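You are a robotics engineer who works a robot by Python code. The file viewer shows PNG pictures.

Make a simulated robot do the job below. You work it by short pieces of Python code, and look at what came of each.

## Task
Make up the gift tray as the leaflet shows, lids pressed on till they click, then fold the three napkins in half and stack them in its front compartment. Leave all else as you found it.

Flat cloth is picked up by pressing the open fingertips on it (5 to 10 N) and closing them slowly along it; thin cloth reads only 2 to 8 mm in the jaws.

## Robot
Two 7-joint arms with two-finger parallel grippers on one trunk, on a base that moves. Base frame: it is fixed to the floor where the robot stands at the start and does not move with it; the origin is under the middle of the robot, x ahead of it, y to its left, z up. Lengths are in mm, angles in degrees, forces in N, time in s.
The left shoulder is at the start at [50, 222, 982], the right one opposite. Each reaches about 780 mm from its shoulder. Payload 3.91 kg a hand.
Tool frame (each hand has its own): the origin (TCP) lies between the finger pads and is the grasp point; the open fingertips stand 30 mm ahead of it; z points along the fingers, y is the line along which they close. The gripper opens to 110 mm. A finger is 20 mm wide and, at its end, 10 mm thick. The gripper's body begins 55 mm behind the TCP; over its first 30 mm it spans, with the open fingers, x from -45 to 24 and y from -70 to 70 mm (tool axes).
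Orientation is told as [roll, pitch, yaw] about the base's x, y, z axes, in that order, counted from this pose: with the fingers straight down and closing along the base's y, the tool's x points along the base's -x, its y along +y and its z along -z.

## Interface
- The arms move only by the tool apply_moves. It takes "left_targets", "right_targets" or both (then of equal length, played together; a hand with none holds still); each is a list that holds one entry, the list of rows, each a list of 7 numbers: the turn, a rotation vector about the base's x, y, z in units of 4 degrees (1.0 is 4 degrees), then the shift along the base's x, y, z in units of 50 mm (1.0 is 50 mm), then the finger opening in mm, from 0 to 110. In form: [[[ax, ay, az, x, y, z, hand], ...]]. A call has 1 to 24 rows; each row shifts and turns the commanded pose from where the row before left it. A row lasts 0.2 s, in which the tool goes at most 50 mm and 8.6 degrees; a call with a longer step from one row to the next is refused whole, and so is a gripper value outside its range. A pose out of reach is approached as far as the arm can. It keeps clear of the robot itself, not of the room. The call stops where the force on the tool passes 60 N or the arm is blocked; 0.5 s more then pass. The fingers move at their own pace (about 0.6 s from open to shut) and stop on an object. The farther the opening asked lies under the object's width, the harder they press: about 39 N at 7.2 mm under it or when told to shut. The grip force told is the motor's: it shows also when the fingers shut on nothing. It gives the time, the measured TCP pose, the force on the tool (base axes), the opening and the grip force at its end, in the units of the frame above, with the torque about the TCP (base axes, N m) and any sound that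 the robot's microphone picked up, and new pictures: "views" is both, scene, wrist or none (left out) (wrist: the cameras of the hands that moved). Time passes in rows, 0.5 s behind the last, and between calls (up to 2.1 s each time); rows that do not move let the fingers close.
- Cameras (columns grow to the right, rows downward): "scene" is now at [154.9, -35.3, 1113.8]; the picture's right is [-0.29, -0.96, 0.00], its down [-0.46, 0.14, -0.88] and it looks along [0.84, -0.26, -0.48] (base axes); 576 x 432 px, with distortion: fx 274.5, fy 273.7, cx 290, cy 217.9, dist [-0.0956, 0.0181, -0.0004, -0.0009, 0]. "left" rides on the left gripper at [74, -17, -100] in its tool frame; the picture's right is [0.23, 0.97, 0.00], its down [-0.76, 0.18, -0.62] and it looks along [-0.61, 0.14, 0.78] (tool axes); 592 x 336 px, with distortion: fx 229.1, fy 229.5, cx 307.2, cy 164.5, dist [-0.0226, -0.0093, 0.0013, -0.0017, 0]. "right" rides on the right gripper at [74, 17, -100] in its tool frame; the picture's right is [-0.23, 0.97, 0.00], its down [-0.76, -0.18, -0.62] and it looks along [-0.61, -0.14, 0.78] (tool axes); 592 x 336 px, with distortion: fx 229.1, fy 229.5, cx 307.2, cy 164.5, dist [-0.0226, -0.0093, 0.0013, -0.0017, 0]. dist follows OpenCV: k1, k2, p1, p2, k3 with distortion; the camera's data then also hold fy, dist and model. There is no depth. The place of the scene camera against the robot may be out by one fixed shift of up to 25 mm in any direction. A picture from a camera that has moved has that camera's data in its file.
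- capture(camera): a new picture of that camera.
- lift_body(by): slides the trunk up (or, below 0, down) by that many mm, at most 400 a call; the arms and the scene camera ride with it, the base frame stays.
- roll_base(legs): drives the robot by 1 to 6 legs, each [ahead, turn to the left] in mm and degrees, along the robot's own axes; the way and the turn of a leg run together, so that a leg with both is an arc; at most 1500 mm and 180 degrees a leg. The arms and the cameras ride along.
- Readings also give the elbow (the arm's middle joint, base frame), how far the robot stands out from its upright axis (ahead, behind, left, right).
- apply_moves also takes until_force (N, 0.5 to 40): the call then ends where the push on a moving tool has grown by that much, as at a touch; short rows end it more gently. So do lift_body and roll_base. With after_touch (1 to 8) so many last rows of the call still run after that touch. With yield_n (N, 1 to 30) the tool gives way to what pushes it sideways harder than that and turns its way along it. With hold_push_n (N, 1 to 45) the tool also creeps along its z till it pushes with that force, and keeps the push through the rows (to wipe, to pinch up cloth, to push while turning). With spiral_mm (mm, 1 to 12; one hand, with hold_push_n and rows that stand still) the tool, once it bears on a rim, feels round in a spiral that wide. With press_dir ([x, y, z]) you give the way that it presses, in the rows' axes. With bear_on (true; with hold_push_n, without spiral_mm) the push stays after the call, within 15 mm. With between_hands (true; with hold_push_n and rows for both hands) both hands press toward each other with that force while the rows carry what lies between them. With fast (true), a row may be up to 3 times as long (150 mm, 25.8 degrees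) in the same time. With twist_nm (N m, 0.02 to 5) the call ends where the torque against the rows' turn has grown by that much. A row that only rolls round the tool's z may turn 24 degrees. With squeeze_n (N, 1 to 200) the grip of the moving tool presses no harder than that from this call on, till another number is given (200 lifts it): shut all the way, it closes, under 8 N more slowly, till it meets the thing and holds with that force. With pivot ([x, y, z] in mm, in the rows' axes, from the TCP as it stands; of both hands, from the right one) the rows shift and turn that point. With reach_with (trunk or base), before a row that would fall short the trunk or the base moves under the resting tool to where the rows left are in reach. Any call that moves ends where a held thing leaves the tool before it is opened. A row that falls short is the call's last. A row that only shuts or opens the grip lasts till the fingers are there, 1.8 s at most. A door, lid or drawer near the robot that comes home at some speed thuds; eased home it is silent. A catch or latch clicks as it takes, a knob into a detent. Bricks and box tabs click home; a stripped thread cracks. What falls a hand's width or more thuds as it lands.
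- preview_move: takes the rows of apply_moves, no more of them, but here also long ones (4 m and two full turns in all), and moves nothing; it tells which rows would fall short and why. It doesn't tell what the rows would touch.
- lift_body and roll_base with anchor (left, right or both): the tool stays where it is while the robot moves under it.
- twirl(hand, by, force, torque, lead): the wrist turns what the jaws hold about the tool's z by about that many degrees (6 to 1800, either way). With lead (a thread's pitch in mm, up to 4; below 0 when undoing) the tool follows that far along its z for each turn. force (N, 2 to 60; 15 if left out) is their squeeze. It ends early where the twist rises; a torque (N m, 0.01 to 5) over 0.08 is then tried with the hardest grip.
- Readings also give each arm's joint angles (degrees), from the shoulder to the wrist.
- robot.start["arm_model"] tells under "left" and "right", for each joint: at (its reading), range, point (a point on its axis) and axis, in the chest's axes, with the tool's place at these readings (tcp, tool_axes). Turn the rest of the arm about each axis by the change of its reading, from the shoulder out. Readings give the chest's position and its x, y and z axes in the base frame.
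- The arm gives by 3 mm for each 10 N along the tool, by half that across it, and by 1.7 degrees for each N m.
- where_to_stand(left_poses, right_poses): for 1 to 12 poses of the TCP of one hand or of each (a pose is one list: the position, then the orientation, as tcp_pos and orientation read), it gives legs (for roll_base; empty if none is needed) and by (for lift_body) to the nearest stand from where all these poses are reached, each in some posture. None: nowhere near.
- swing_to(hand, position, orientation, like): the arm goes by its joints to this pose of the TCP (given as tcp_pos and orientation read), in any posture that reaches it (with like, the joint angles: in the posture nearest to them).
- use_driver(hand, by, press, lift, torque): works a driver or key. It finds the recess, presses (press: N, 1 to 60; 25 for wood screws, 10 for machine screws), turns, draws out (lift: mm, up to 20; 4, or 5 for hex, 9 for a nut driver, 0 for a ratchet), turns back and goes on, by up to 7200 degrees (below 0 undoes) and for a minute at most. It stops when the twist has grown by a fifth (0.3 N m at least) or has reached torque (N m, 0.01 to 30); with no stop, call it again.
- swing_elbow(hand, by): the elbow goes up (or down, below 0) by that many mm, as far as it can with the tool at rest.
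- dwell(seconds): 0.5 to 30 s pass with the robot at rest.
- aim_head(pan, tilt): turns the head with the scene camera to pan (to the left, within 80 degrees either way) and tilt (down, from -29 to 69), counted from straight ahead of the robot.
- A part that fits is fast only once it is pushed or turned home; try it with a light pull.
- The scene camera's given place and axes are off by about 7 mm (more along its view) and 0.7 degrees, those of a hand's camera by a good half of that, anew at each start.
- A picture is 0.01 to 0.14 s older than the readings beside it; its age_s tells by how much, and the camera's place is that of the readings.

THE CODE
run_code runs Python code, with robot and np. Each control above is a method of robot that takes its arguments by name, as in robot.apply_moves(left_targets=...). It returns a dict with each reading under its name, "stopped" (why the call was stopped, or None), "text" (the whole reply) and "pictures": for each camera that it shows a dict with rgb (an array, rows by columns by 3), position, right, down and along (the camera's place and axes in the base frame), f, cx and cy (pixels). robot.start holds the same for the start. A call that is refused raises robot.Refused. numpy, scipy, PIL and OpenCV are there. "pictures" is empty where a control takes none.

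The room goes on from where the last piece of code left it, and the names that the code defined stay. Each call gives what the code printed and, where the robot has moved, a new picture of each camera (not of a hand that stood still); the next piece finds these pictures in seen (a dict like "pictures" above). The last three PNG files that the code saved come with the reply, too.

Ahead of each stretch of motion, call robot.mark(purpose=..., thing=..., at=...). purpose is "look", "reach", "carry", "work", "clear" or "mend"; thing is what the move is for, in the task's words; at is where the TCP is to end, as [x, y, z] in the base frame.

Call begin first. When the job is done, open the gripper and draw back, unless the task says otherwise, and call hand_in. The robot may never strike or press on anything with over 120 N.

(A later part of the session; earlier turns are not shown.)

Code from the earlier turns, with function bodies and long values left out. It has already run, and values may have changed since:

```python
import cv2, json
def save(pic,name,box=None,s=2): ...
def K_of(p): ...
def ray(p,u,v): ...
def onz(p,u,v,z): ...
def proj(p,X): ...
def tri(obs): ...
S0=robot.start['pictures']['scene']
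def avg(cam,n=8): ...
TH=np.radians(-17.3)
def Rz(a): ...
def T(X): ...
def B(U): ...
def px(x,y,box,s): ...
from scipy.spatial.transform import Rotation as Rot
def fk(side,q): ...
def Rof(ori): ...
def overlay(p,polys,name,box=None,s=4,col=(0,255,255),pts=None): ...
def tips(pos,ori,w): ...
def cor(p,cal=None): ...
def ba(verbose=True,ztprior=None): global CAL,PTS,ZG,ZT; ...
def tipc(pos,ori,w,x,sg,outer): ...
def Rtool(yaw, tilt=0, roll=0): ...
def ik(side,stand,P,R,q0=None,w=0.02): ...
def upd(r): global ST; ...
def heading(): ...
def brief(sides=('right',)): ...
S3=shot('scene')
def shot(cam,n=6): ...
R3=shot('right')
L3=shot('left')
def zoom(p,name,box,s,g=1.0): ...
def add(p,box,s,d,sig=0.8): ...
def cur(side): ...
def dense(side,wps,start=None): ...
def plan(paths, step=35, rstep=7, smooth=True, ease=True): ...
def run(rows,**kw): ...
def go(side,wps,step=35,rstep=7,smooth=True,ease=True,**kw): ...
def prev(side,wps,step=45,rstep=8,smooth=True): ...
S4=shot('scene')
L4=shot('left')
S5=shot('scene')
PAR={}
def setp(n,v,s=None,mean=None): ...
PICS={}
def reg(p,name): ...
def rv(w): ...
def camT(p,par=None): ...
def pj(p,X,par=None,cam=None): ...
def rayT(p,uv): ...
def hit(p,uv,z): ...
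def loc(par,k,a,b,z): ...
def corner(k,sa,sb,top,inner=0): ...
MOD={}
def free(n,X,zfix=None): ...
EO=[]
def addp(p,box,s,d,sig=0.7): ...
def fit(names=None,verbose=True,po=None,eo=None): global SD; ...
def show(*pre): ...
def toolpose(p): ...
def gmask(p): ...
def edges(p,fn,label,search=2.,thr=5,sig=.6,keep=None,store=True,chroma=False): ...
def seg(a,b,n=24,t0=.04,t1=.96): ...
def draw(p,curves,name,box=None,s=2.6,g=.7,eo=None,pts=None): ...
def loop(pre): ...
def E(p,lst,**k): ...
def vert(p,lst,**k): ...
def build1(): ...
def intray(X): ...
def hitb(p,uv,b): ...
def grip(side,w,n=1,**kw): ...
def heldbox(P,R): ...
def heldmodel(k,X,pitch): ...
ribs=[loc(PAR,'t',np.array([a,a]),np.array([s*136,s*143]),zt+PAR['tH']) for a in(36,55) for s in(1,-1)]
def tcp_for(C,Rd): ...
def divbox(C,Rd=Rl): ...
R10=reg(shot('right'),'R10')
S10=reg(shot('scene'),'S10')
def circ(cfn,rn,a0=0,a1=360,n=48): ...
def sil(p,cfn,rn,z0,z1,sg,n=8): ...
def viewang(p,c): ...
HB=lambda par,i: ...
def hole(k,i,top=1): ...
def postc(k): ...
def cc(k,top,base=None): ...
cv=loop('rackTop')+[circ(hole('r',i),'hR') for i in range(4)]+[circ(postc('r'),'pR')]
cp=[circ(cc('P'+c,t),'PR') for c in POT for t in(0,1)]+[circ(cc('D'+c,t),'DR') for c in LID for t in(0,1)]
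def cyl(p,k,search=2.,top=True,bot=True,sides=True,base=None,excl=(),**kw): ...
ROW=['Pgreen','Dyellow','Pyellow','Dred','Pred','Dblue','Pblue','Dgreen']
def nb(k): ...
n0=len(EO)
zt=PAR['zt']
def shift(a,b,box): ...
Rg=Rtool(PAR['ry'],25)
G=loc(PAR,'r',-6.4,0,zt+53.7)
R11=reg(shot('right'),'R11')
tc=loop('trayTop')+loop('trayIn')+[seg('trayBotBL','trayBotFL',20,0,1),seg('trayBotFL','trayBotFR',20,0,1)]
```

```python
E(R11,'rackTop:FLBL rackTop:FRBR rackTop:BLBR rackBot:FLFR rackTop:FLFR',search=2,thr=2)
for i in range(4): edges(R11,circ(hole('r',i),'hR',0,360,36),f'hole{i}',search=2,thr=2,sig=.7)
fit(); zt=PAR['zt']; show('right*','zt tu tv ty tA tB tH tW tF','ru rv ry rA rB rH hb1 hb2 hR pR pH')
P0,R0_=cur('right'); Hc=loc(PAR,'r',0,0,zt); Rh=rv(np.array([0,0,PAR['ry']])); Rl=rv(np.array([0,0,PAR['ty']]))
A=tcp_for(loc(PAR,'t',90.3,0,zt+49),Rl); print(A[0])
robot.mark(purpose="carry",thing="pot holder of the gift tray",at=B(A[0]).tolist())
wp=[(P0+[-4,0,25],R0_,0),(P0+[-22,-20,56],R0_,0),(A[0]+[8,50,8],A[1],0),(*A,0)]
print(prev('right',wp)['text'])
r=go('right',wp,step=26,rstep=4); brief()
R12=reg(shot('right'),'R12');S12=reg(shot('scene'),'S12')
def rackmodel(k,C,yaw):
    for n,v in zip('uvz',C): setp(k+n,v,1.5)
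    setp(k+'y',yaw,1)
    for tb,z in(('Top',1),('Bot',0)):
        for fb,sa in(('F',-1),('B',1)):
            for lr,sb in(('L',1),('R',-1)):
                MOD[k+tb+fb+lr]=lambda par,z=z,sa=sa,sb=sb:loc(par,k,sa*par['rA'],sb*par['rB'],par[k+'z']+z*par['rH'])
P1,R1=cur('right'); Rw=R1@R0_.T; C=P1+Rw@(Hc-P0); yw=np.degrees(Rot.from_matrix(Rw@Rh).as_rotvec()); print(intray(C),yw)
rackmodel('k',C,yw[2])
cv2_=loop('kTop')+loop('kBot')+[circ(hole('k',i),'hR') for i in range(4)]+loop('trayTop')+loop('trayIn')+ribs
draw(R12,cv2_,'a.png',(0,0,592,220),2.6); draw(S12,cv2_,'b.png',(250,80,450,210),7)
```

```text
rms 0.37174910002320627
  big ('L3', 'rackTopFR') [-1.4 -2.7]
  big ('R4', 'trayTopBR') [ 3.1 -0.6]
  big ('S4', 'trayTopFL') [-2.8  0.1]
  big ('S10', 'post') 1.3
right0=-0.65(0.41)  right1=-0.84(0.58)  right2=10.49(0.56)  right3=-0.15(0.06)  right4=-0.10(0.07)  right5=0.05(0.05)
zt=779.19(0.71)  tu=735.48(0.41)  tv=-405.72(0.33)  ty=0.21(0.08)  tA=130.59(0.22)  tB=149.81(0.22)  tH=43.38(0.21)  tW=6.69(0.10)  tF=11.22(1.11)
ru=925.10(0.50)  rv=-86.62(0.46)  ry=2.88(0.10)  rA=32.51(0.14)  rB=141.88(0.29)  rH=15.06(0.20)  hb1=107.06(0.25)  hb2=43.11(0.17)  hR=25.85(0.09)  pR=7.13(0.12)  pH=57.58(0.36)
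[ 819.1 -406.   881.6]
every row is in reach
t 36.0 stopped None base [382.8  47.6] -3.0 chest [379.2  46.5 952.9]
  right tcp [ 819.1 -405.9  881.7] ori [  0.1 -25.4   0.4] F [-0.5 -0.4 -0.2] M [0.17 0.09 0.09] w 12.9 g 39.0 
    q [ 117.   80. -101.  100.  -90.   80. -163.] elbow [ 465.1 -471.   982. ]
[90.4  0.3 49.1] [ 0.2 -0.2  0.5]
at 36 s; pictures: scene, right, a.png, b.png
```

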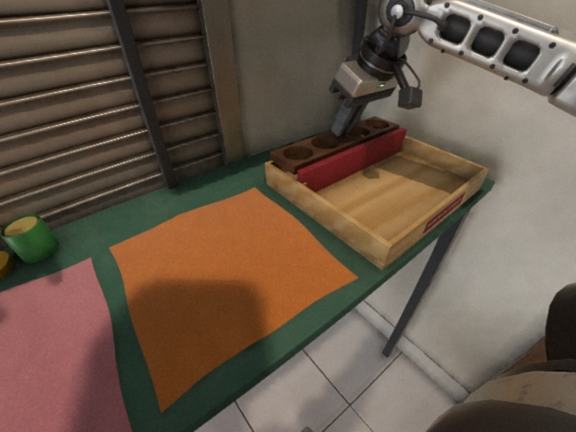

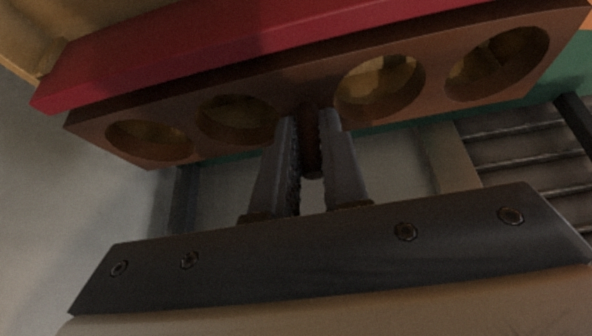

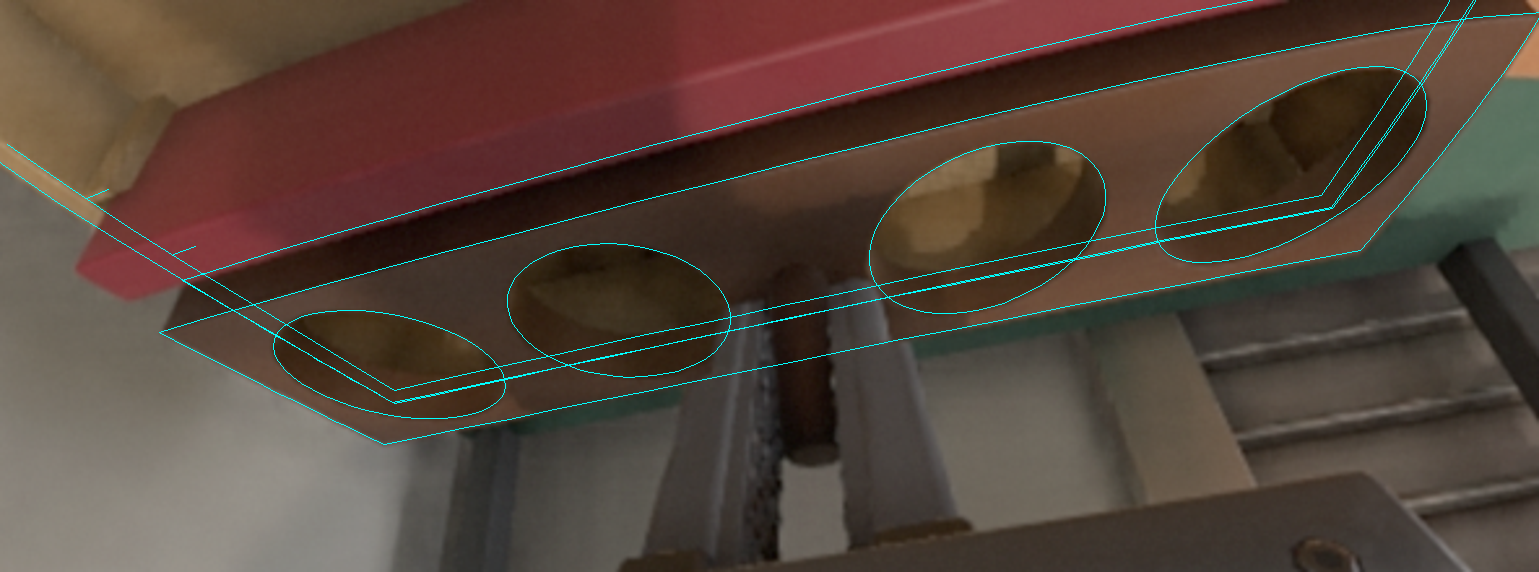

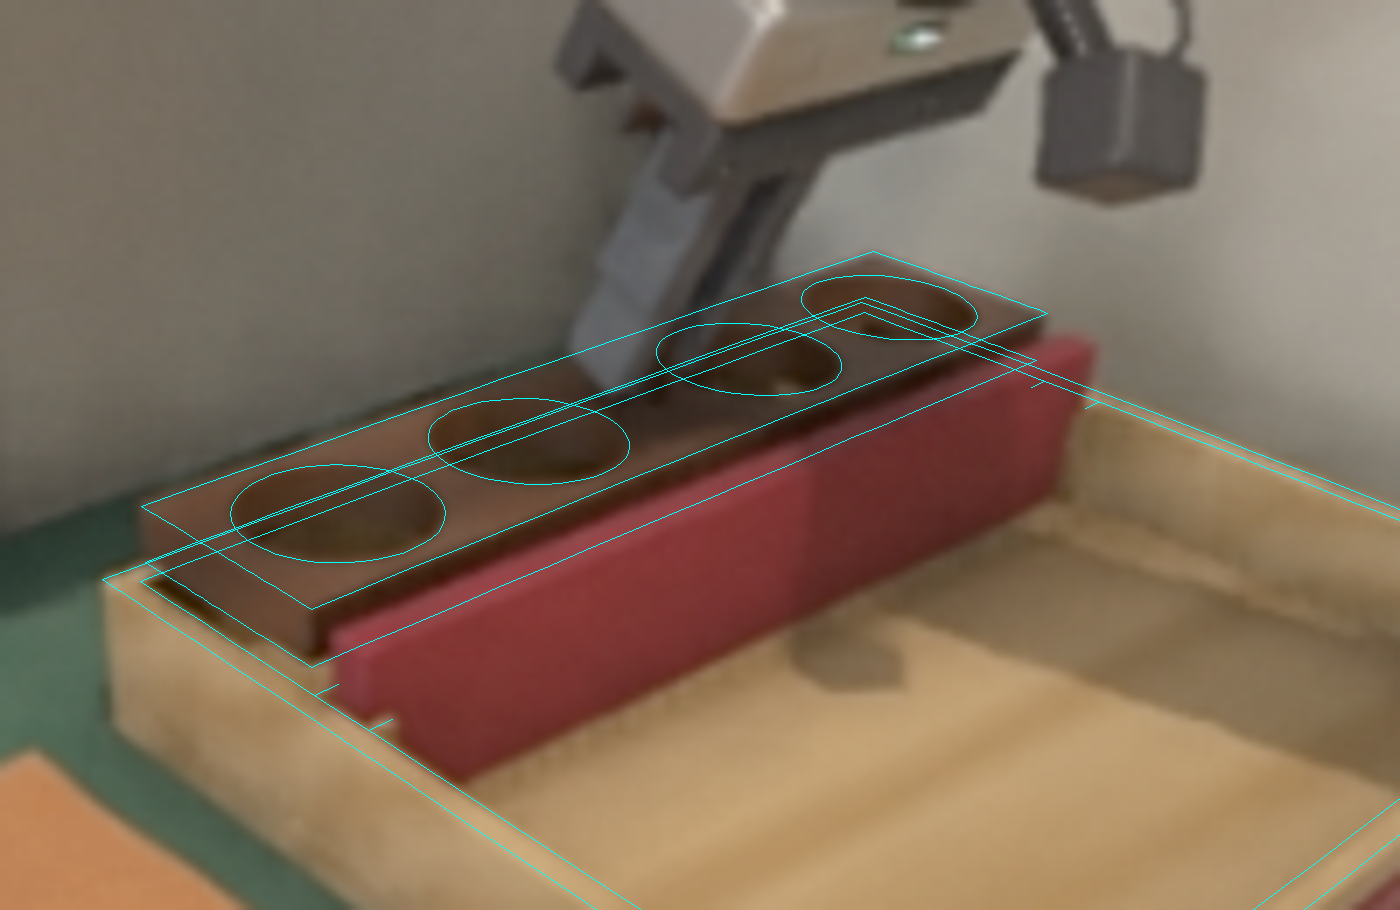

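```python
n0=len(EO)
for it in range(2):
    del EO[n0:]
    E(R12,'kTop:FLBL kTop:FRBR kTop:BLBR kTop:FLFR',search=1.5,thr=2)
    for i in range(4):
        edges(R12,circ(hole('k',i),'hR',0,360,36),f'khole{i}',search=1.5,thr=2,sig=.7)
    E(R12,'trayTop:FRBR trayIn:FRBR',search=1.5,thr=2,keep=lambda x,y:x<34)
    E(S12,'kTop:BLBR kTop:FRBR kTop:FLFR kBot:FLBL',search=1.3,thr=3,keep=lambda x,y:not(328<x<365 and y<135)); edges(S12,seg('kTopBL','kBotBL',5,.1,.9),'kv',search=1.3,thr=2)
    for i in (0,1): edges(S12,circ(hole('k',i),'hR',0,360,36),f'khole{i}',search=1.3,thr=2,sig=.7)
    E(S12,'trayBot:FLBL trayBot:FLFR',search=1.3); vert(S12,'tray:BL'); E(S12,'trayTop:FRBR',search=1.3,keep=lambda x,y:x>412)
    fit(verbose=it==1)
show('right*','zt tu tv ty tA tB tH tW tF','ku kv kz ky'); zt=PAR['zt']
Hc=np.array([PAR['ku'],PAR['kv'],PAR['kz']]); print(intray(Hc),PAR['ky']-PAR['ty'])
P0,R0_=cur('right'); Rh=rv(np.array([0.15,-0.15,PAR['ky']])); Rl=rv(np.array([0,0,PAR['ty']]))
w1=(*tcp_for(loc(PAR,'t',90.2,0,zt+46),Rl),0); w2=(*tcp_for(loc(PAR,'t',90.2,0,zt+9),Rl),0)
robot.mark(purpose="carry",thing="pot holder of the gift tray",at=B(w2[0]).tolist())
r=go('right',[w1,w2],step=3.5,rstep=1,until_force=6,ease=False,smooth=False); brief()
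P1,R1=cur('right'); Rw=R1@R0_.T; C=P1+Rw@(Hc-P0); print(intray(C),np.degrees(Rot.from_matrix(Rw@Rh).as_rotvec()))
```

```text
rms 0.35325282068951236
  big ('L3', 'rackTopFR') [-1.3 -2.7]
  big ('R4', 'trayTopBR') [ 3.  -0.6]
  big ('S4', 'trayTopFL') [-2.5  0.3]
  big ('S10', 'post') 1.3
right0=-0.55(0.39)  right1=-0.79(0.54)  right2=10.63(0.50)  right3=-0.14(0.06)  right4=-0.15(0.06)  right5=0.05(0.05)
zt=779.04(0.62)  tu=735.27(0.38)  tv=-405.90(0.30)  ty=0.20(0.07)  tA=130.76(0.20)  tB=149.86(0.22)  tH=43.42(0.21)  tW=6.69(0.10)  tF=11.23(1.11)
ku=826.26(0.50)  kv=-405.02(0.52)  kz=828.53(0.68)  ky=0.33(0.12)
[91.   0.6 49.5] 0.13633212864920563
t 39.2 stopped stopped in row 12 (right hand): the force on the tool changed by as much as was asked; the commanded pose now lies on the row's line, as far along as the tool got base [382.8  47.6] -3.0 chest [379.2  46.6 952.9]
  right tcp [ 818.4 -405.9  844.5] ori [ -0.1 -25.1   0. ] F [-0.4 -1.3  1.7] M [0.27 0.17 0.21] w 12.9 g 38.6 
    q [ 112.   81. -103.  102.  -93.   74. -162.] elbow [ 460.3 -472.5  973. ]
[90.1  0.4 12.2] [-0.   0.1 -0.2]
at 39 s; pictures: scene, right
```

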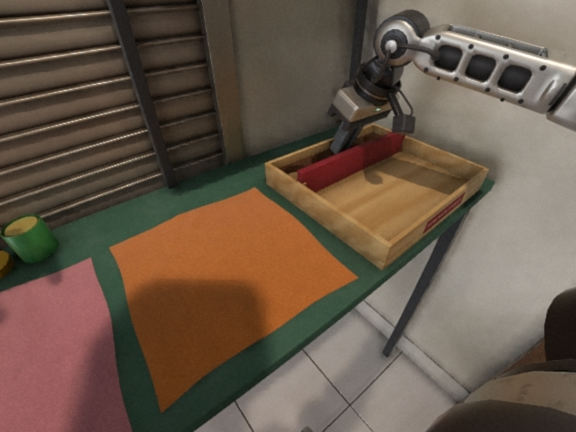

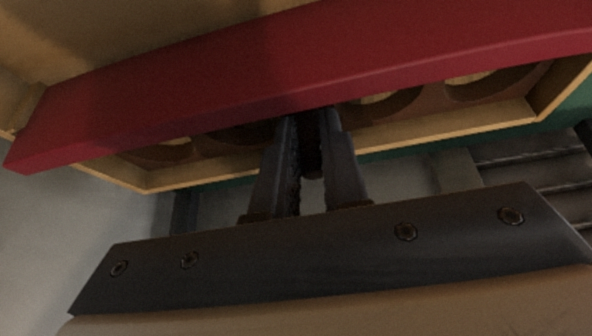

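```python
P1,R1=cur('right')
robot.mark(purpose="clear",thing="pot holder of the gift tray",at=B([815,-380,886]).tolist())
r=grip('right',26)
zT=R1[:,2]
wp=[(P1-zT*22+[3,0,4],R1,26),(P1+[-6,2,42],Rtool(-3,20),40),((822,-375,886),Rtool(-12,12),66)]
print(prev('right',wp)['text'])
r=go('right',wp,step=20,rstep=5); brief()
R13=reg(shot('right'),'R13');S13=reg(shot('scene'),'S13')
robot.mark(purpose="look",thing="leaflet",at=ST['right_tcp_pos'])
r=upd(robot.aim_head(pan=-40,tilt=-18))
S14=reg(shot('scene'),'S14'); zoom(S14,'a.png',(0,0,576,432),2.6,.9)
rackmodel('m',loc(PAR,'t',90.1,.3,zt+12),PAR['ty'])
cv3=loop('mTop')+[circ(hole('m',i),'hR') for i in range(4)]+[circ(postc('m'),'pR')]+loop('trayTop')+loop('trayIn')
draw(R13,cv3,'b.png',(0,0,592,230),2.6)
```

```text
every row is in reach
t 41.5 stopped None base [382.7  47.5] -3.0 chest [379.1  46.4 952.9]
  right tcp [ 821.7 -375.3  885.7] ori [  0.1 -12.1 -11.9] F [ 0.5 -1.6  0.4] M [0.23 0.03 0.04] w 66.3 g 0.0 
    q [ 115.   69. -100.   94.  -87.   93. -147.] elbow [ 516.7 -454.9 1003. ]
at 43 s; pictures: scene, right, a.png, b.png
```

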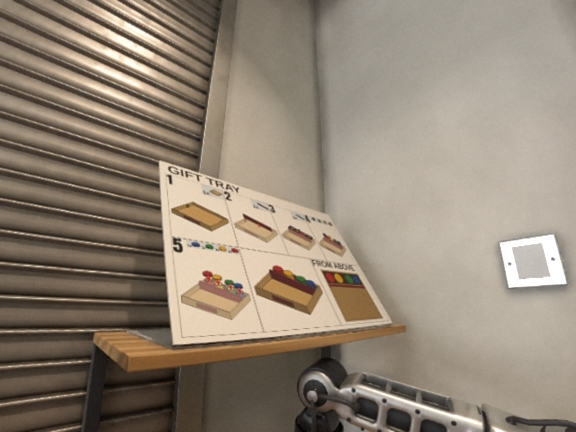

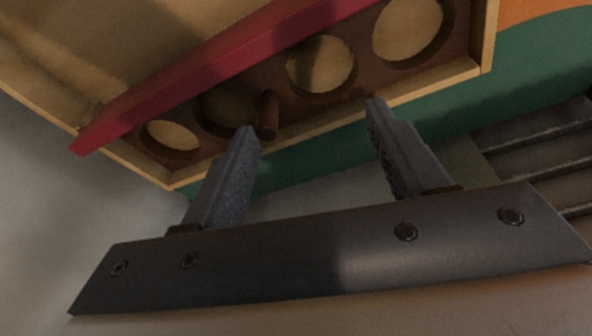

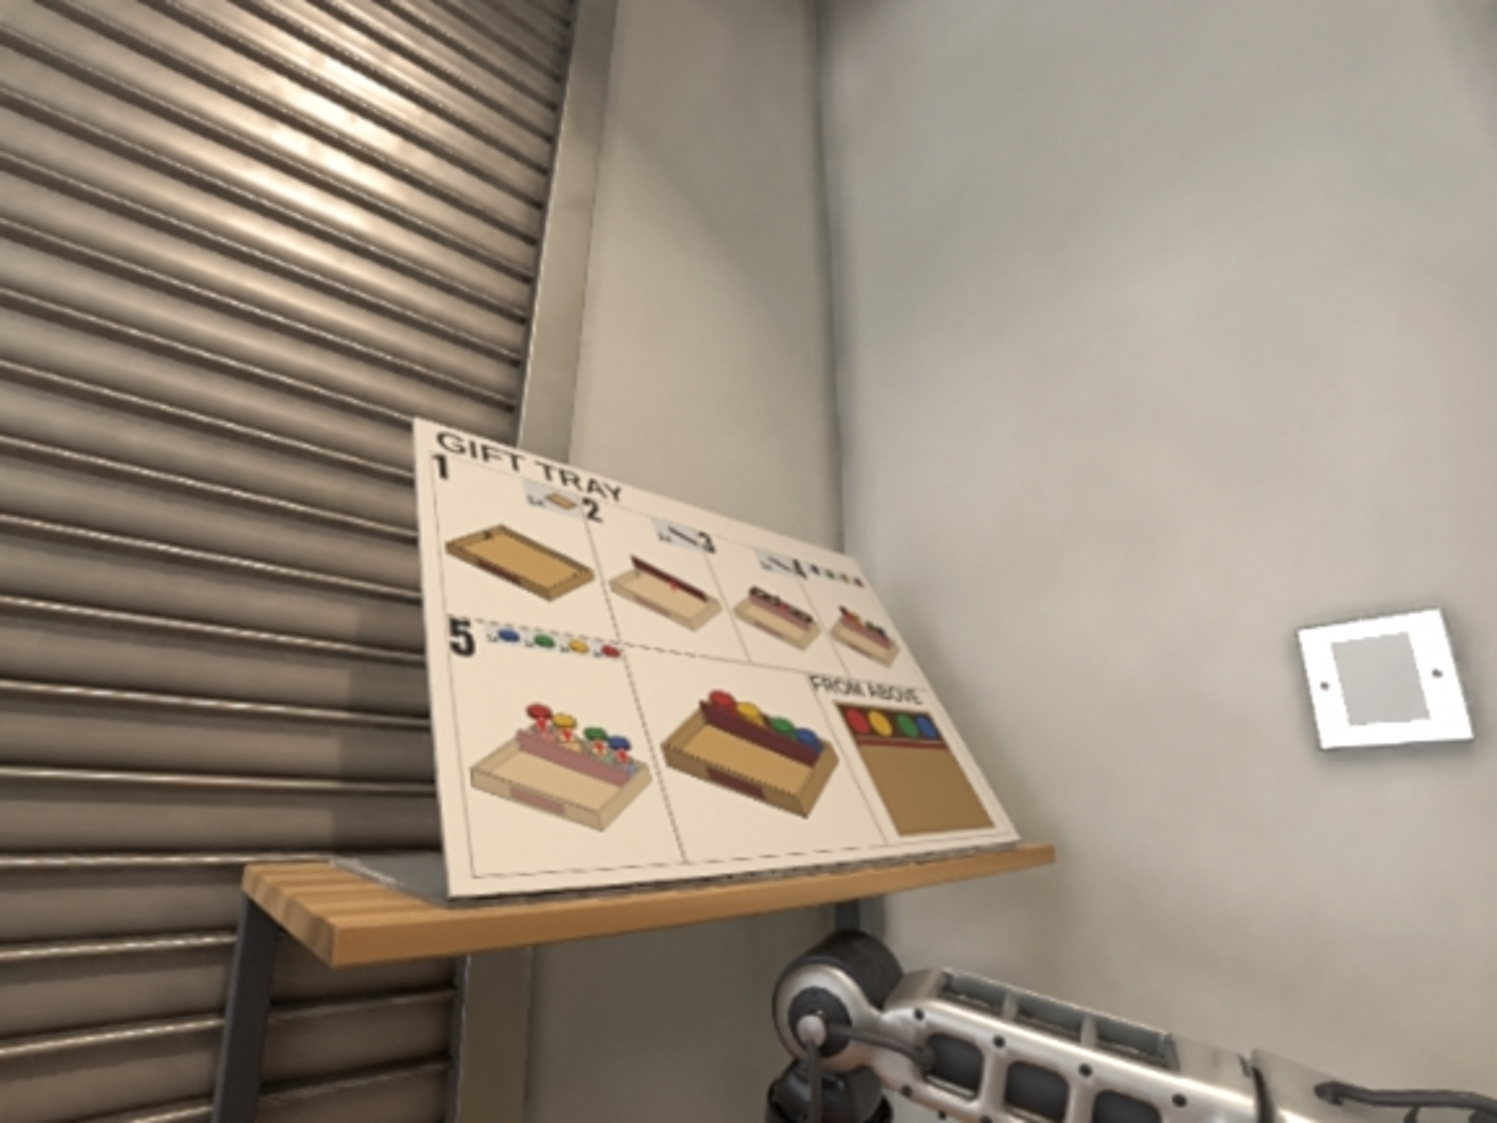

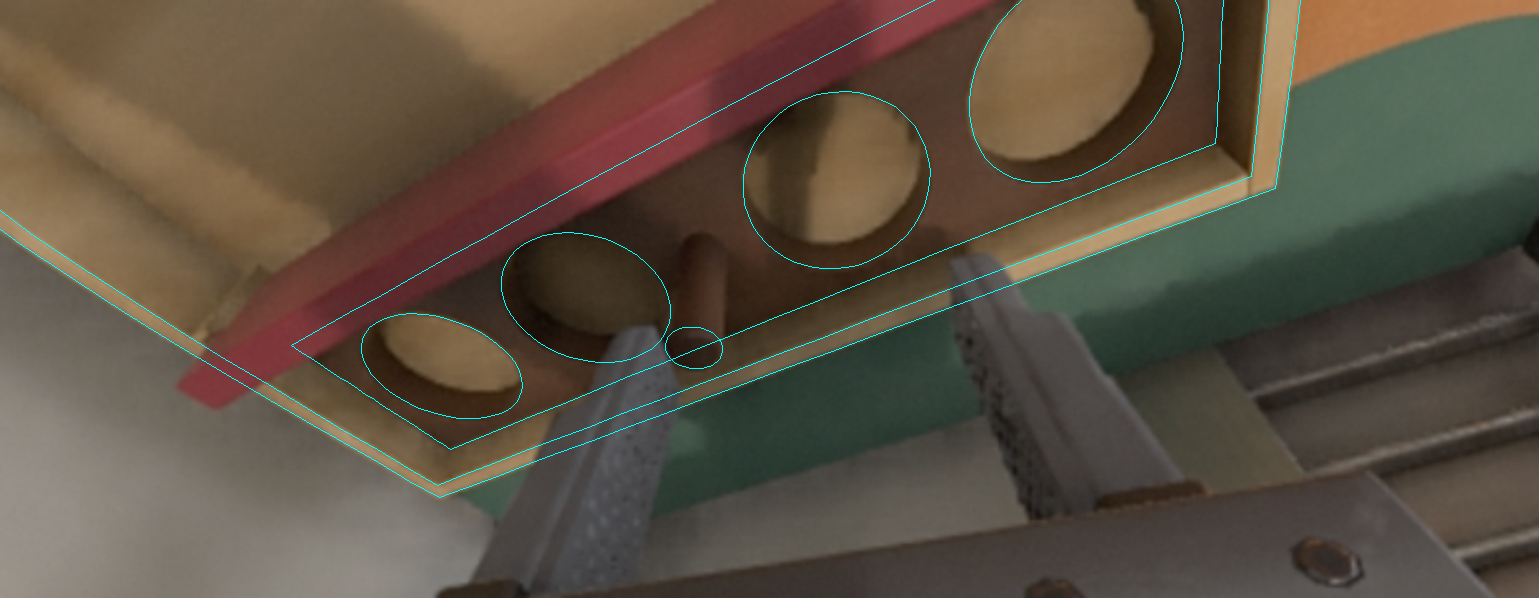

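```python
zoom(S14,'a.png',(170,200,390,330),7,1.0)
addp(S14,(0,0),2.6,dict(shelfFL=(334,928),shelfFLb=(333,967),shelfBL=(245,866),shelfFR=(1055,846)),.7)
E(R13,'trayTop:FLBL trayIn:FLBL trayTop:BLBR trayIn:BLBR trayTop:FRBR',search=1.5,thr=2,keep=lambda x,y:not(60<x<110 and y<160))
n0=len(EO)
for it in range(2):
    del EO[n0:]
    for i in range(4): edges(R13,circ(hole('m',i),'hR',-130,130,36),f'mhole{i}',search=1.5,thr=1.5,sig=.7)
    for sg in(1,-1): edges(R13,sil(R13,postc('m'),'pR',-30,-2,sg),'mpost',search=1.5,thr=2)
    fit(verbose=it==1)
zt=PAR['zt']; show('right*','scene*','zt tu tv ty tA tB tH tW tF','mu mv mz my hb1 hb2 hR rH','shelf*')
print(intray(np.array([PAR['mu'],PAR['mv'],PAR['mz']])))
P,R=cur('right'); W=P-190*R[:,2]; print('wrist',W)
t=np.radians(np.linspace(0,360,40))
o,Rc=camT(S14); d=(W-o)/np.linalg.norm(W-o); e1=np.cross(d,[0,0,1]); e1/=np.linalg.norm(e1); e2=np.cross(d,e1)
draw(S14,[W+r_*(np.outer(np.cos(t),e1)+np.outer(np.sin(t),e2)) for r_ in(30,40)],'b.png',(260,320,460,432),7)
```

```text
rms 0.36061135094030433
  big ('L3', 'rackTopFR') [-1.3 -2.7]
  big ('R4', 'trayTopBR') [ 3.  -0.6]
  big ('S4', 'trayTopFL') [-2.5  0.3]
  big ('S10', 'post') 1.3
right0=-0.42(0.37)  right1=-0.66(0.50)  right2=10.64(0.46)  right3=-0.13(0.06)  right4=-0.14(0.06)  right5=0.05(0.05)
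scene0=-9.84(2.40)  scene1=3.97(1.50)  scene2=5.17(0.79)  scene3=-0.19(0.07)  scene4=-0.58(0.07)  scene5=0.34(0.05)  scene6=-13.21(1.71)  scene7=-12.16(2.14)  scene8=1.45(1.46)
zt=779.09(0.57)  tu=735.37(0.36)  tv=-405.86(0.28)  ty=0.22(0.07)  tA=130.74(0.20)  tB=149.91(0.21)  tH=43.43(0.21)  tW=6.74(0.09)  tF=11.25(1.11)
rH=15.05(0.18)  hb1=107.10(0.20)  hb2=43.14(0.13)  hR=25.92(0.07)  mu=825.70(0.44)  mv=-405.18(0.37)  mz=791.52(0.66)  my=0.03(0.18)
shelfFL.u=760.72(6.52)  shelfFL.v=-103.21(1.80)  shelfFL.z=1137.97(1.21)  shelfBL.u=984.91(16.01)  shelfBL.v=-105.69(2.50)  shelfBL.z=1137.05(1.60)  shelfFR.u=764.16(4.38)  shelfFR.v=-601.30(8.26)  shelfFR.z=1137.60(1.34)  shelfFLb.u=778.04(13.55)  shelfFLb.v=-107.58(3.63)  shelfFLb.z=1123.17(2.97)
[90.3  0.3 12.4]
wrist [ 783.1 -367.4 1071.7]
at 43 s; pictures: a.png, b.png
```

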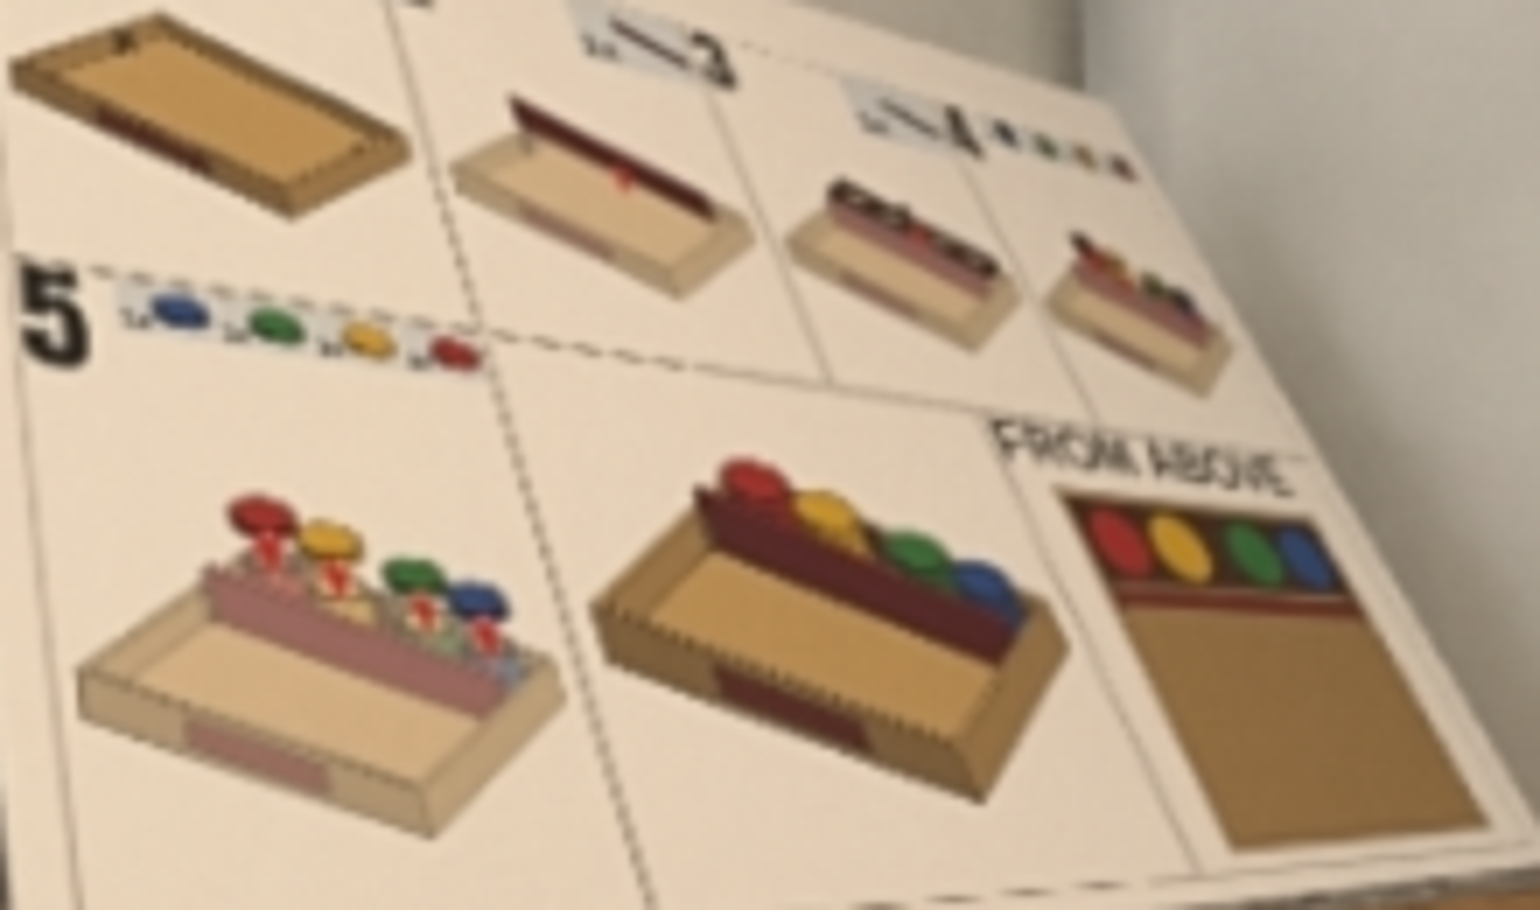

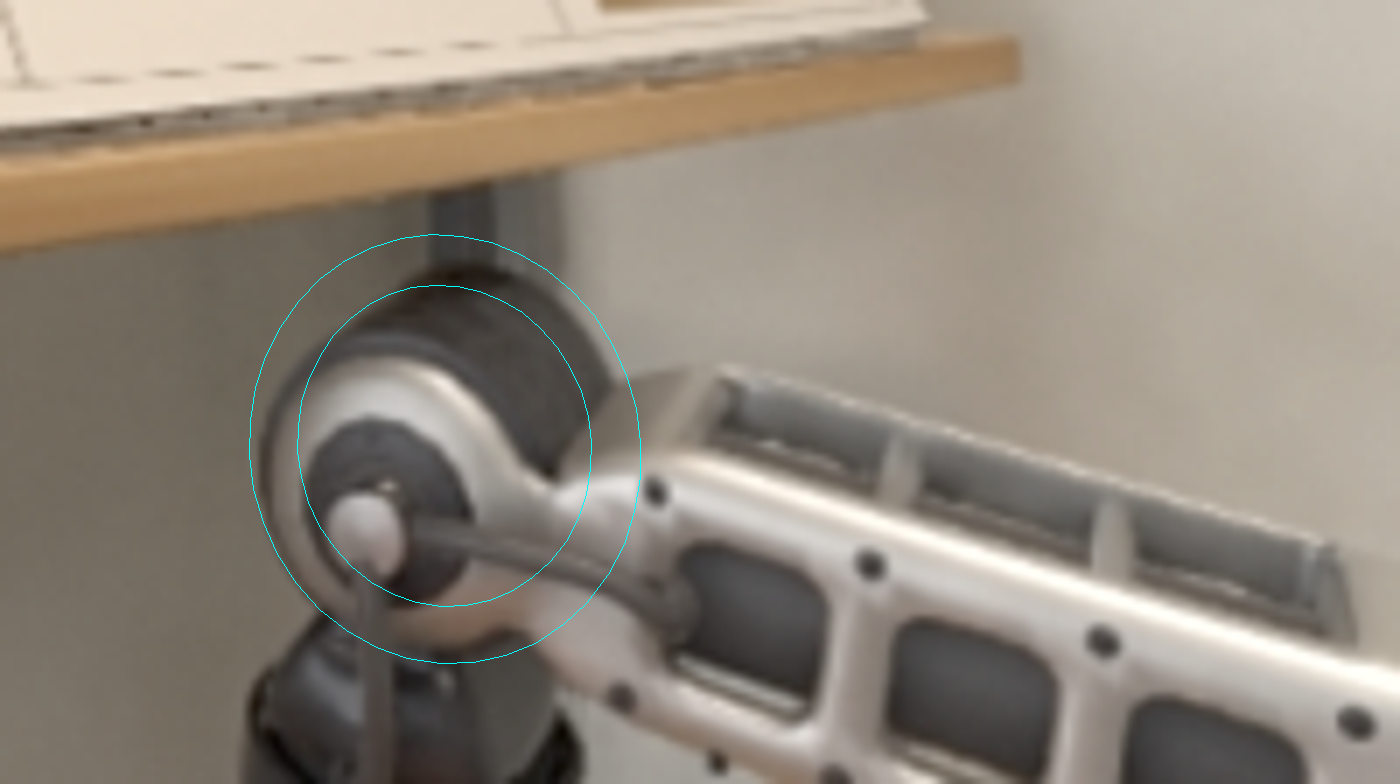

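```python
def base_now():
    c=T(ST['chest position']); return c[0],c[1],heading()-np.degrees(TH),c[2]
robot.mark(purpose="reach",thing="blue pot",at=B([932,494,842]).tolist())
r=upd(robot.aim_head(pan=-45,tilt=30))
wp=[((785,-235,880),Rtool(-28,25),70)]
print(prev('right',wp)['text'])
r=go('right',wp); brief(('right','left')); print(ST['stands out'])
u,v,h,z=base_now()
for n,X in(('tcp',cur('right')[0]),('elbow',T(ST['right_elbow'])),('lelbow',T(ST['left_elbow'])),('ltcp',cur('left')[0])):
    print(n,[(Rz(np.radians(a))@(X-[u,v,0])+[u,v,0]).round() for a in(0,20,40,58)])
q=None
for P,Rr in(((831,247,880),Rtool(30,25)),((905,475,885),Rtool(35,25)),((925,489,842),Rtool(35,25))):
    q,e,el=ik('right',(u,v,55,z),P,Rr,q if q is not None else ST['right_joint angles']); print(q.round(),round(e,1),el.round())
```

```text
every row is in reach
t 46.2 stopped None base [382.8  47.6] -3.0 chest [379.1  46.4 953.5]
  right tcp [ 785.4 -234.6  880.3] ori [ -0.1 -25.  -28. ] F [ 0.1 -2.6 -1.7] M [ 0.33 -0.06  0.32] w 69.4 g 0.0 
    q [116.  60. -99. 123. -97.  93. -94.] elbow [ 552.2 -434.5 1025. ]
  left tcp [ 774.7  129.1 1003.1] ori [ 0.   0.  -3.2] F [ 2.3 -0.4  0.3] M [0.03 0.39 0.12] w 110.2 g 0.0 
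    q [ 135.   29. -104.   93.  -51.   98. -118.] elbow [ 643.   380.4 1142. ]
[460.0, 290.0, 420.0, 530.0]
tcp [array([ 785., -235.,  880.]), array([857., -79., 880.]), array([871.,  92., 880.]), array([833., 242., 880.])]
elbow [array([ 552., -434., 1025.]), array([ 706., -346., 1025.]), array([ 821., -211., 1025.]), array([ 879.,  -62., 1025.])]
lelbow [array([ 643.,  380., 1142.]), array([ 513.,  451., 1142.]), array([ 367.,  472., 1142.]), array([ 236.,  447., 1142.])]
ltcp [array([ 775.,  129., 1003.]), array([ 723.,  259., 1003.]), array([ 629.,  364., 1003.]), array([ 519.,  426., 1003.])]
[116.  59. -99. 123. -97.  93. -94.] 0.0 [ 879.  -56. 1025.]
[ 105.   19.  -98.   53.  -97.   81. -125.] 0.0 [ 814.  143. 1025.]
[ 100.   16.  -99.   45.  -98.   76. -130.] 0.0 [ 807.  159. 1000.]
at 46 s; pictures: scene, right
```

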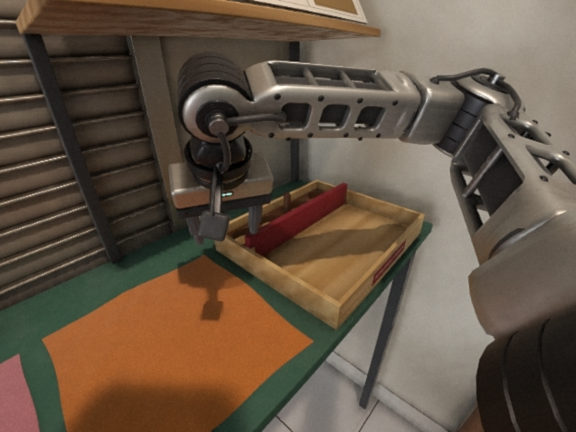

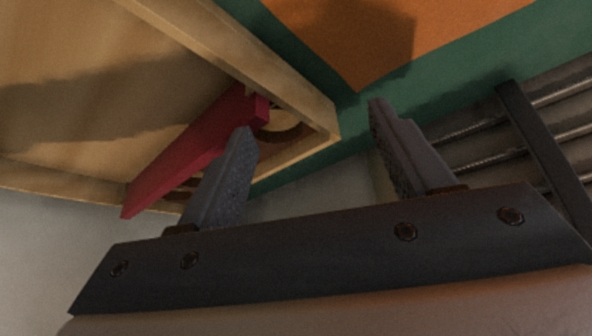

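```python
r=upd(robot.roll_base(legs=[[0,57]])); brief(('right','left'))
Rp=Rtool(35,25); zT=Rp[:,2]
def potgrasp(c,R,zb):   # TCP for a pot with centre c whose bottom is at zb
    z=R[:,2]; hdir=np.r_[z[:2]/np.linalg.norm(z[:2]),0]
    return np.r_[c[:2],zb+36]+hdir*3.3-30*z
G=potgrasp(np.array([932,494]),Rp,zt); A=G+[-14,-10,40]; print(G,A)
wp=[(A,Rp,70)]
print(prev('right',wp)['text'])
if not r['stopped']:
    r=go('right',wp); brief()
    R15=reg(shot('right'),'R15'); draw(R15,cp,'a.png',(100,0,592,230),3.1)
```

```text
t 49.2 stopped None base [381.9  48.1] 54.5 chest [379.2  46.5 953.5]
  right tcp [833.7 241.3 880.1] ori [  0.  -24.8  30. ] F [ 0.8 -0.5 -0.7] M [0.09 0.16 0.19] w 69.4 g 0.1 
    q [116.  60. -99. 123. -96.  93. -94.] elbow [ 878.4  -62.6 1024. ]
  left tcp [ 519.   425.4 1003. ] ori [ 0.   0.  54.7] F [ 1.9  2.1 -0.5] M [-0.38  0.42  0.15] w 110.2 g 0.1 
    q [ 135.   29. -103.   93.  -51.   98. -118.] elbow [ 235.6  447.3 1141. ]
[924.3 488.6 842.3] [910.3 478.6 882.3]
every row is in reach
t 51.6 stopped None base [381.9  48.1] 54.5 chest [379.2  46.5 953.9]
  right tcp [910.  479.1 881.7] ori [ -0.1 -25.   34.7] F [ 1.2 -1.6 -0.2] M [0.26 0.32 0.23] w 69.4 g 0.0 
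    q [ 104.   17.  -98.   50.  -97.   80. -127.] elbow [ 808.2  149.1 1022. ]
at 52 s; pictures: scene, right, left, a.png
```

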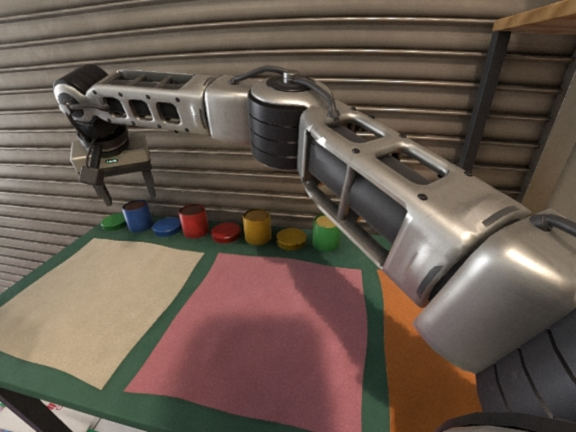

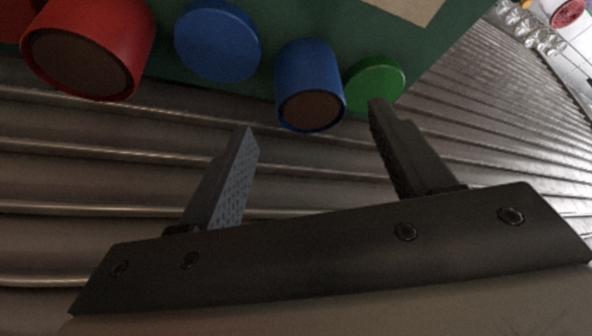

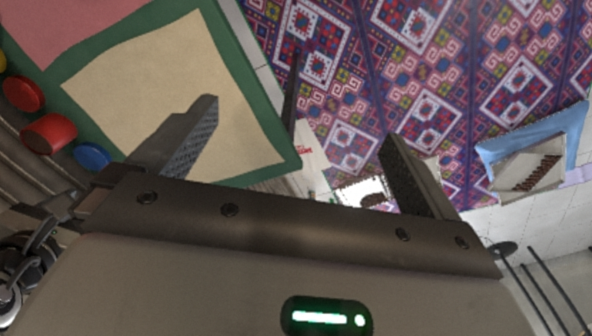

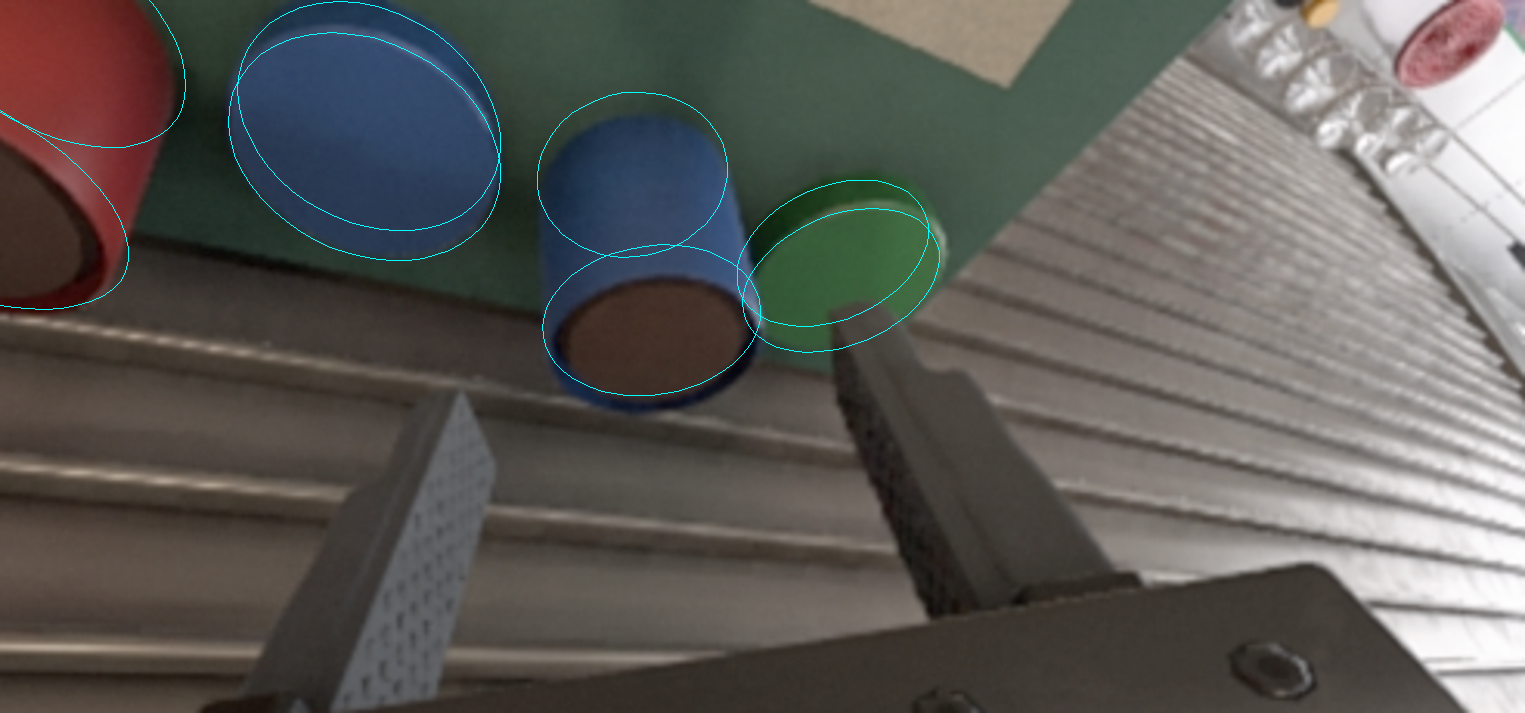

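```python
S15=reg(shot('scene'),'S15');L15=reg(shot('left'),'L15')
PAR['Pblueu']+=6;PAR['Pbluev']+=4
for k in ROW: setp(k+'u',PAR[k+'u'],8); setp(k+'v',PAR[k+'v'],8)
n0=len(EO)
for it,sr in enumerate((3,2,1.5)):
    del EO[n0:]
    for k in('Pred','Dblue','Pblue','Dgreen'): cyl(R15,k,sr,excl=nb(k),thr=1.5)
    for k in('Dblue','Dgreen'):
        a=viewang(R15,cc(k,0)(PAR))
    for k in ROW: cyl(S15,k,min(sr,1.6),excl=nb(k),thr=3)
    for k in('Dred','Pred','Dblue'): cyl(L15,k,min(sr,2),excl=nb(k),thr=2)
    for k in('Pgreen',): cyl(R10,k,1.5,thr=2,excl=nb(k)); cyl(S3,k,1.5,thr=3,excl=nb(k))
    for k in('Pgreen','Dyellow','Pyellow','Pblue'): cyl(L4,k,min(sr,2),excl=nb(k),thr=3)
    fit(verbose=it==2)
zt=PAR['zt']; show('right*','zt','P*','D*')
draw(R15,cp,'a.png',(0,0,420,140),3.7); draw(S15,cp,'b.png',(90,190,350,260),6)
```

```text
rms 0.48983804273727505
  big ('L0', 'tip') [-2.5 -0.6]
  big ('L3', 'rackTopFR') [-1.3 -2.7]
  big ('R4', 'trayTopBR') [ 3.  -0.6]
  big ('S4', 'trayTopFL') [-2.5  0.3]
  big ('S10', 'post') 1.3
  big ('S15', 'Pgreenbot') 1.4
  big ('S15', 'Pyellowsil') -1.5
  big ('S15', 'Predsil') -1.6
  big ('L15', 'Dbluetop') -1.7
right0=-0.29(0.36)  right1=-0.62(0.50)  right2=10.71(0.44)  right3=-0.09(0.06)  right4=-0.15(0.05)  right5=-0.00(0.04)
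zt=779.07(0.56)
Pgreenu=931.55(0.48)  Pgreenv=106.56(0.42)  Pyellowu=932.25(0.63)  Pyellowv=235.73(0.51)  Predu=930.08(0.58)  Predv=367.11(0.51)  Pblueu=933.52(0.60)  Pbluev=496.33(0.59)  PR=24.87(0.08)  PH=49.76(0.23)
Dyellowu=932.39(0.65)  Dyellowv=171.68(0.55)  Dredu=930.11(0.76)  Dredv=301.67(0.59)  Dblueu=932.17(0.62)  Dbluev=430.99(0.54)  Dgreenu=931.58(0.68)  Dgreenv=560.39(0.73)  DR=28.16(0.20)  DH=12.03(0.46)
at 52 s; pictures: a.png, b.png
```

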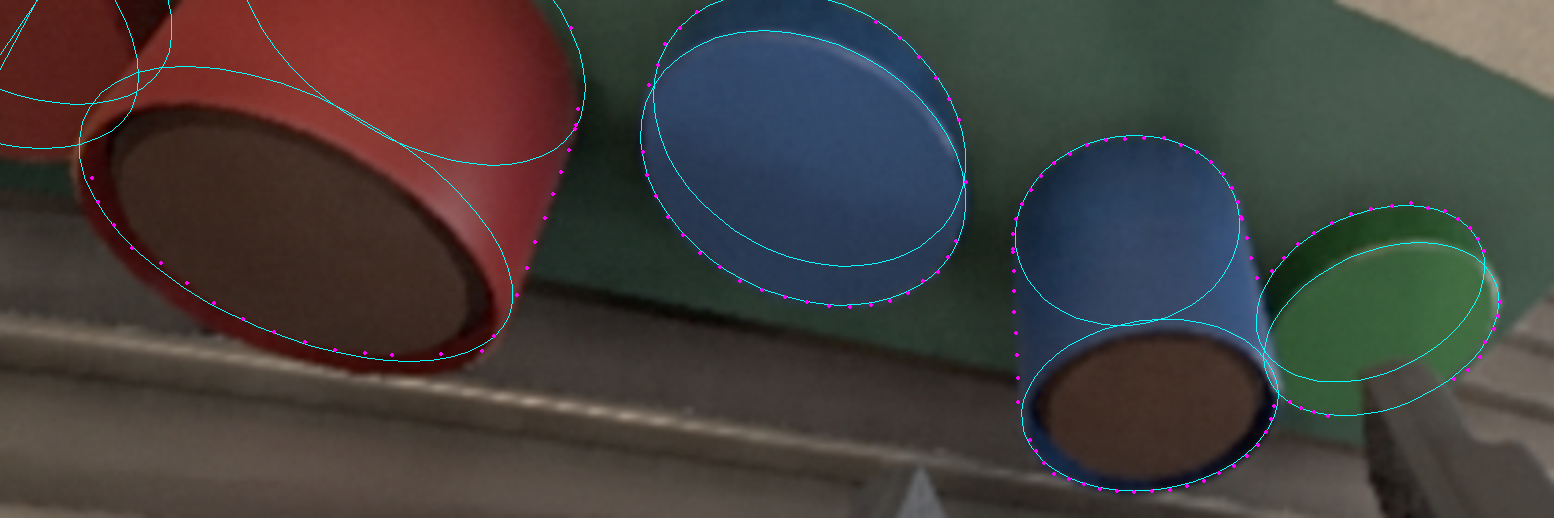

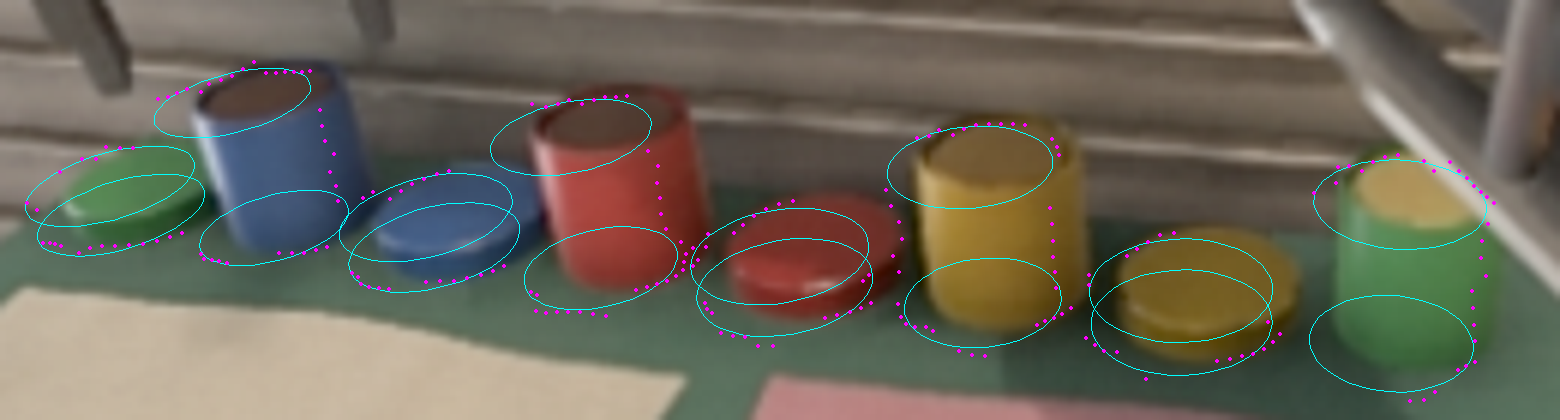

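```python
del EO[n0:]
for p in PICS.values(): p['hd']=0.
def heading0(): return 0.
_shot=shot
def shot(cam,n=6):
    p=_shot(cam,n); p['hd']=0.; return p
for i in range(6): PAR[f'S15_{i}']=0
free('n1FL_',[0,0,0]) if False else None
fit(verbose=False)
PAR.update(Predu=932.5,Predv=368)
for it,sr in enumerate((3,2,1.5)):
    del EO[n0:]
    for k in('Pred','Dblue','Pblue','Dgreen'): cyl(R15,k,sr,excl=nb(k),thr=1.5)
    for k in('Dred','Pred','Dblue'): cyl(L15,k,min(sr,2),excl=nb(k),thr=2)
    for k in('Pgreen',): cyl(R10,k,1.5,thr=2,excl=nb(k)); cyl(S3,k,1.5,thr=3,excl=nb(k))
    for k in('Pgreen','Dyellow','Pyellow','Pblue'): cyl(L4,k,min(sr,2),excl=nb(k),thr=3)
    fit(verbose=it==2)
zt=PAR['zt']; show('scene*','right*','zt','P*','D*')
draw(R15,cp,'a.png',(0,0,420,140),3.7); draw(S15,cp,'b.png',(90,190,350,260),6)
```

```text
rms 0.3919535866192392
  big ('L3', 'rackTopFR') [-1.3 -2.7]
  big ('R4', 'trayTopBR') [ 2.9 -0.6]
  big ('S4', 'trayTopFL') [-2.4  0.4]
  big ('S10', 'post') 1.4
  big ('L4', 'Pgreentop') -1.5
scene0=-4.05(1.39)  scene1=5.31(1.37)  scene2=5.12(0.73)  scene3=-0.19(0.07)  scene4=-0.57(0.07)  scene5=0.34(0.05)  scene6=-11.29(1.22)  scene7=-4.89(1.19)  scene8=2.45(1.42)
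right0=-0.57(0.36)  right1=-0.55(0.50)  right2=10.75(0.45)  right3=-0.12(0.06)  right4=-0.17(0.06)  right5=0.04(0.04)
zt=779.41(0.57)
Pgreenu=931.95(0.51)  Pgreenv=105.70(0.49)  Pyellowu=931.81(0.71)  Pyellowv=234.37(0.62)  Predu=933.88(0.62)  Predv=365.59(0.55)  Pblueu=933.28(0.62)  Pbluev=496.17(0.60)  PR=25.05(0.08)  PH=49.29(0.24)
Dyellowu=931.70(0.72)  Dyellowv=170.53(0.68)  Dredu=930.99(0.92)  Dredv=300.79(0.70)  Dblueu=931.35(0.67)  Dbluev=430.85(0.56)  Dgreenu=930.74(0.71)  Dgreenv=559.82(0.76)  DR=27.86(0.23)  DH=12.67(0.57)
at 52 s; pictures: a.png, b.png
```

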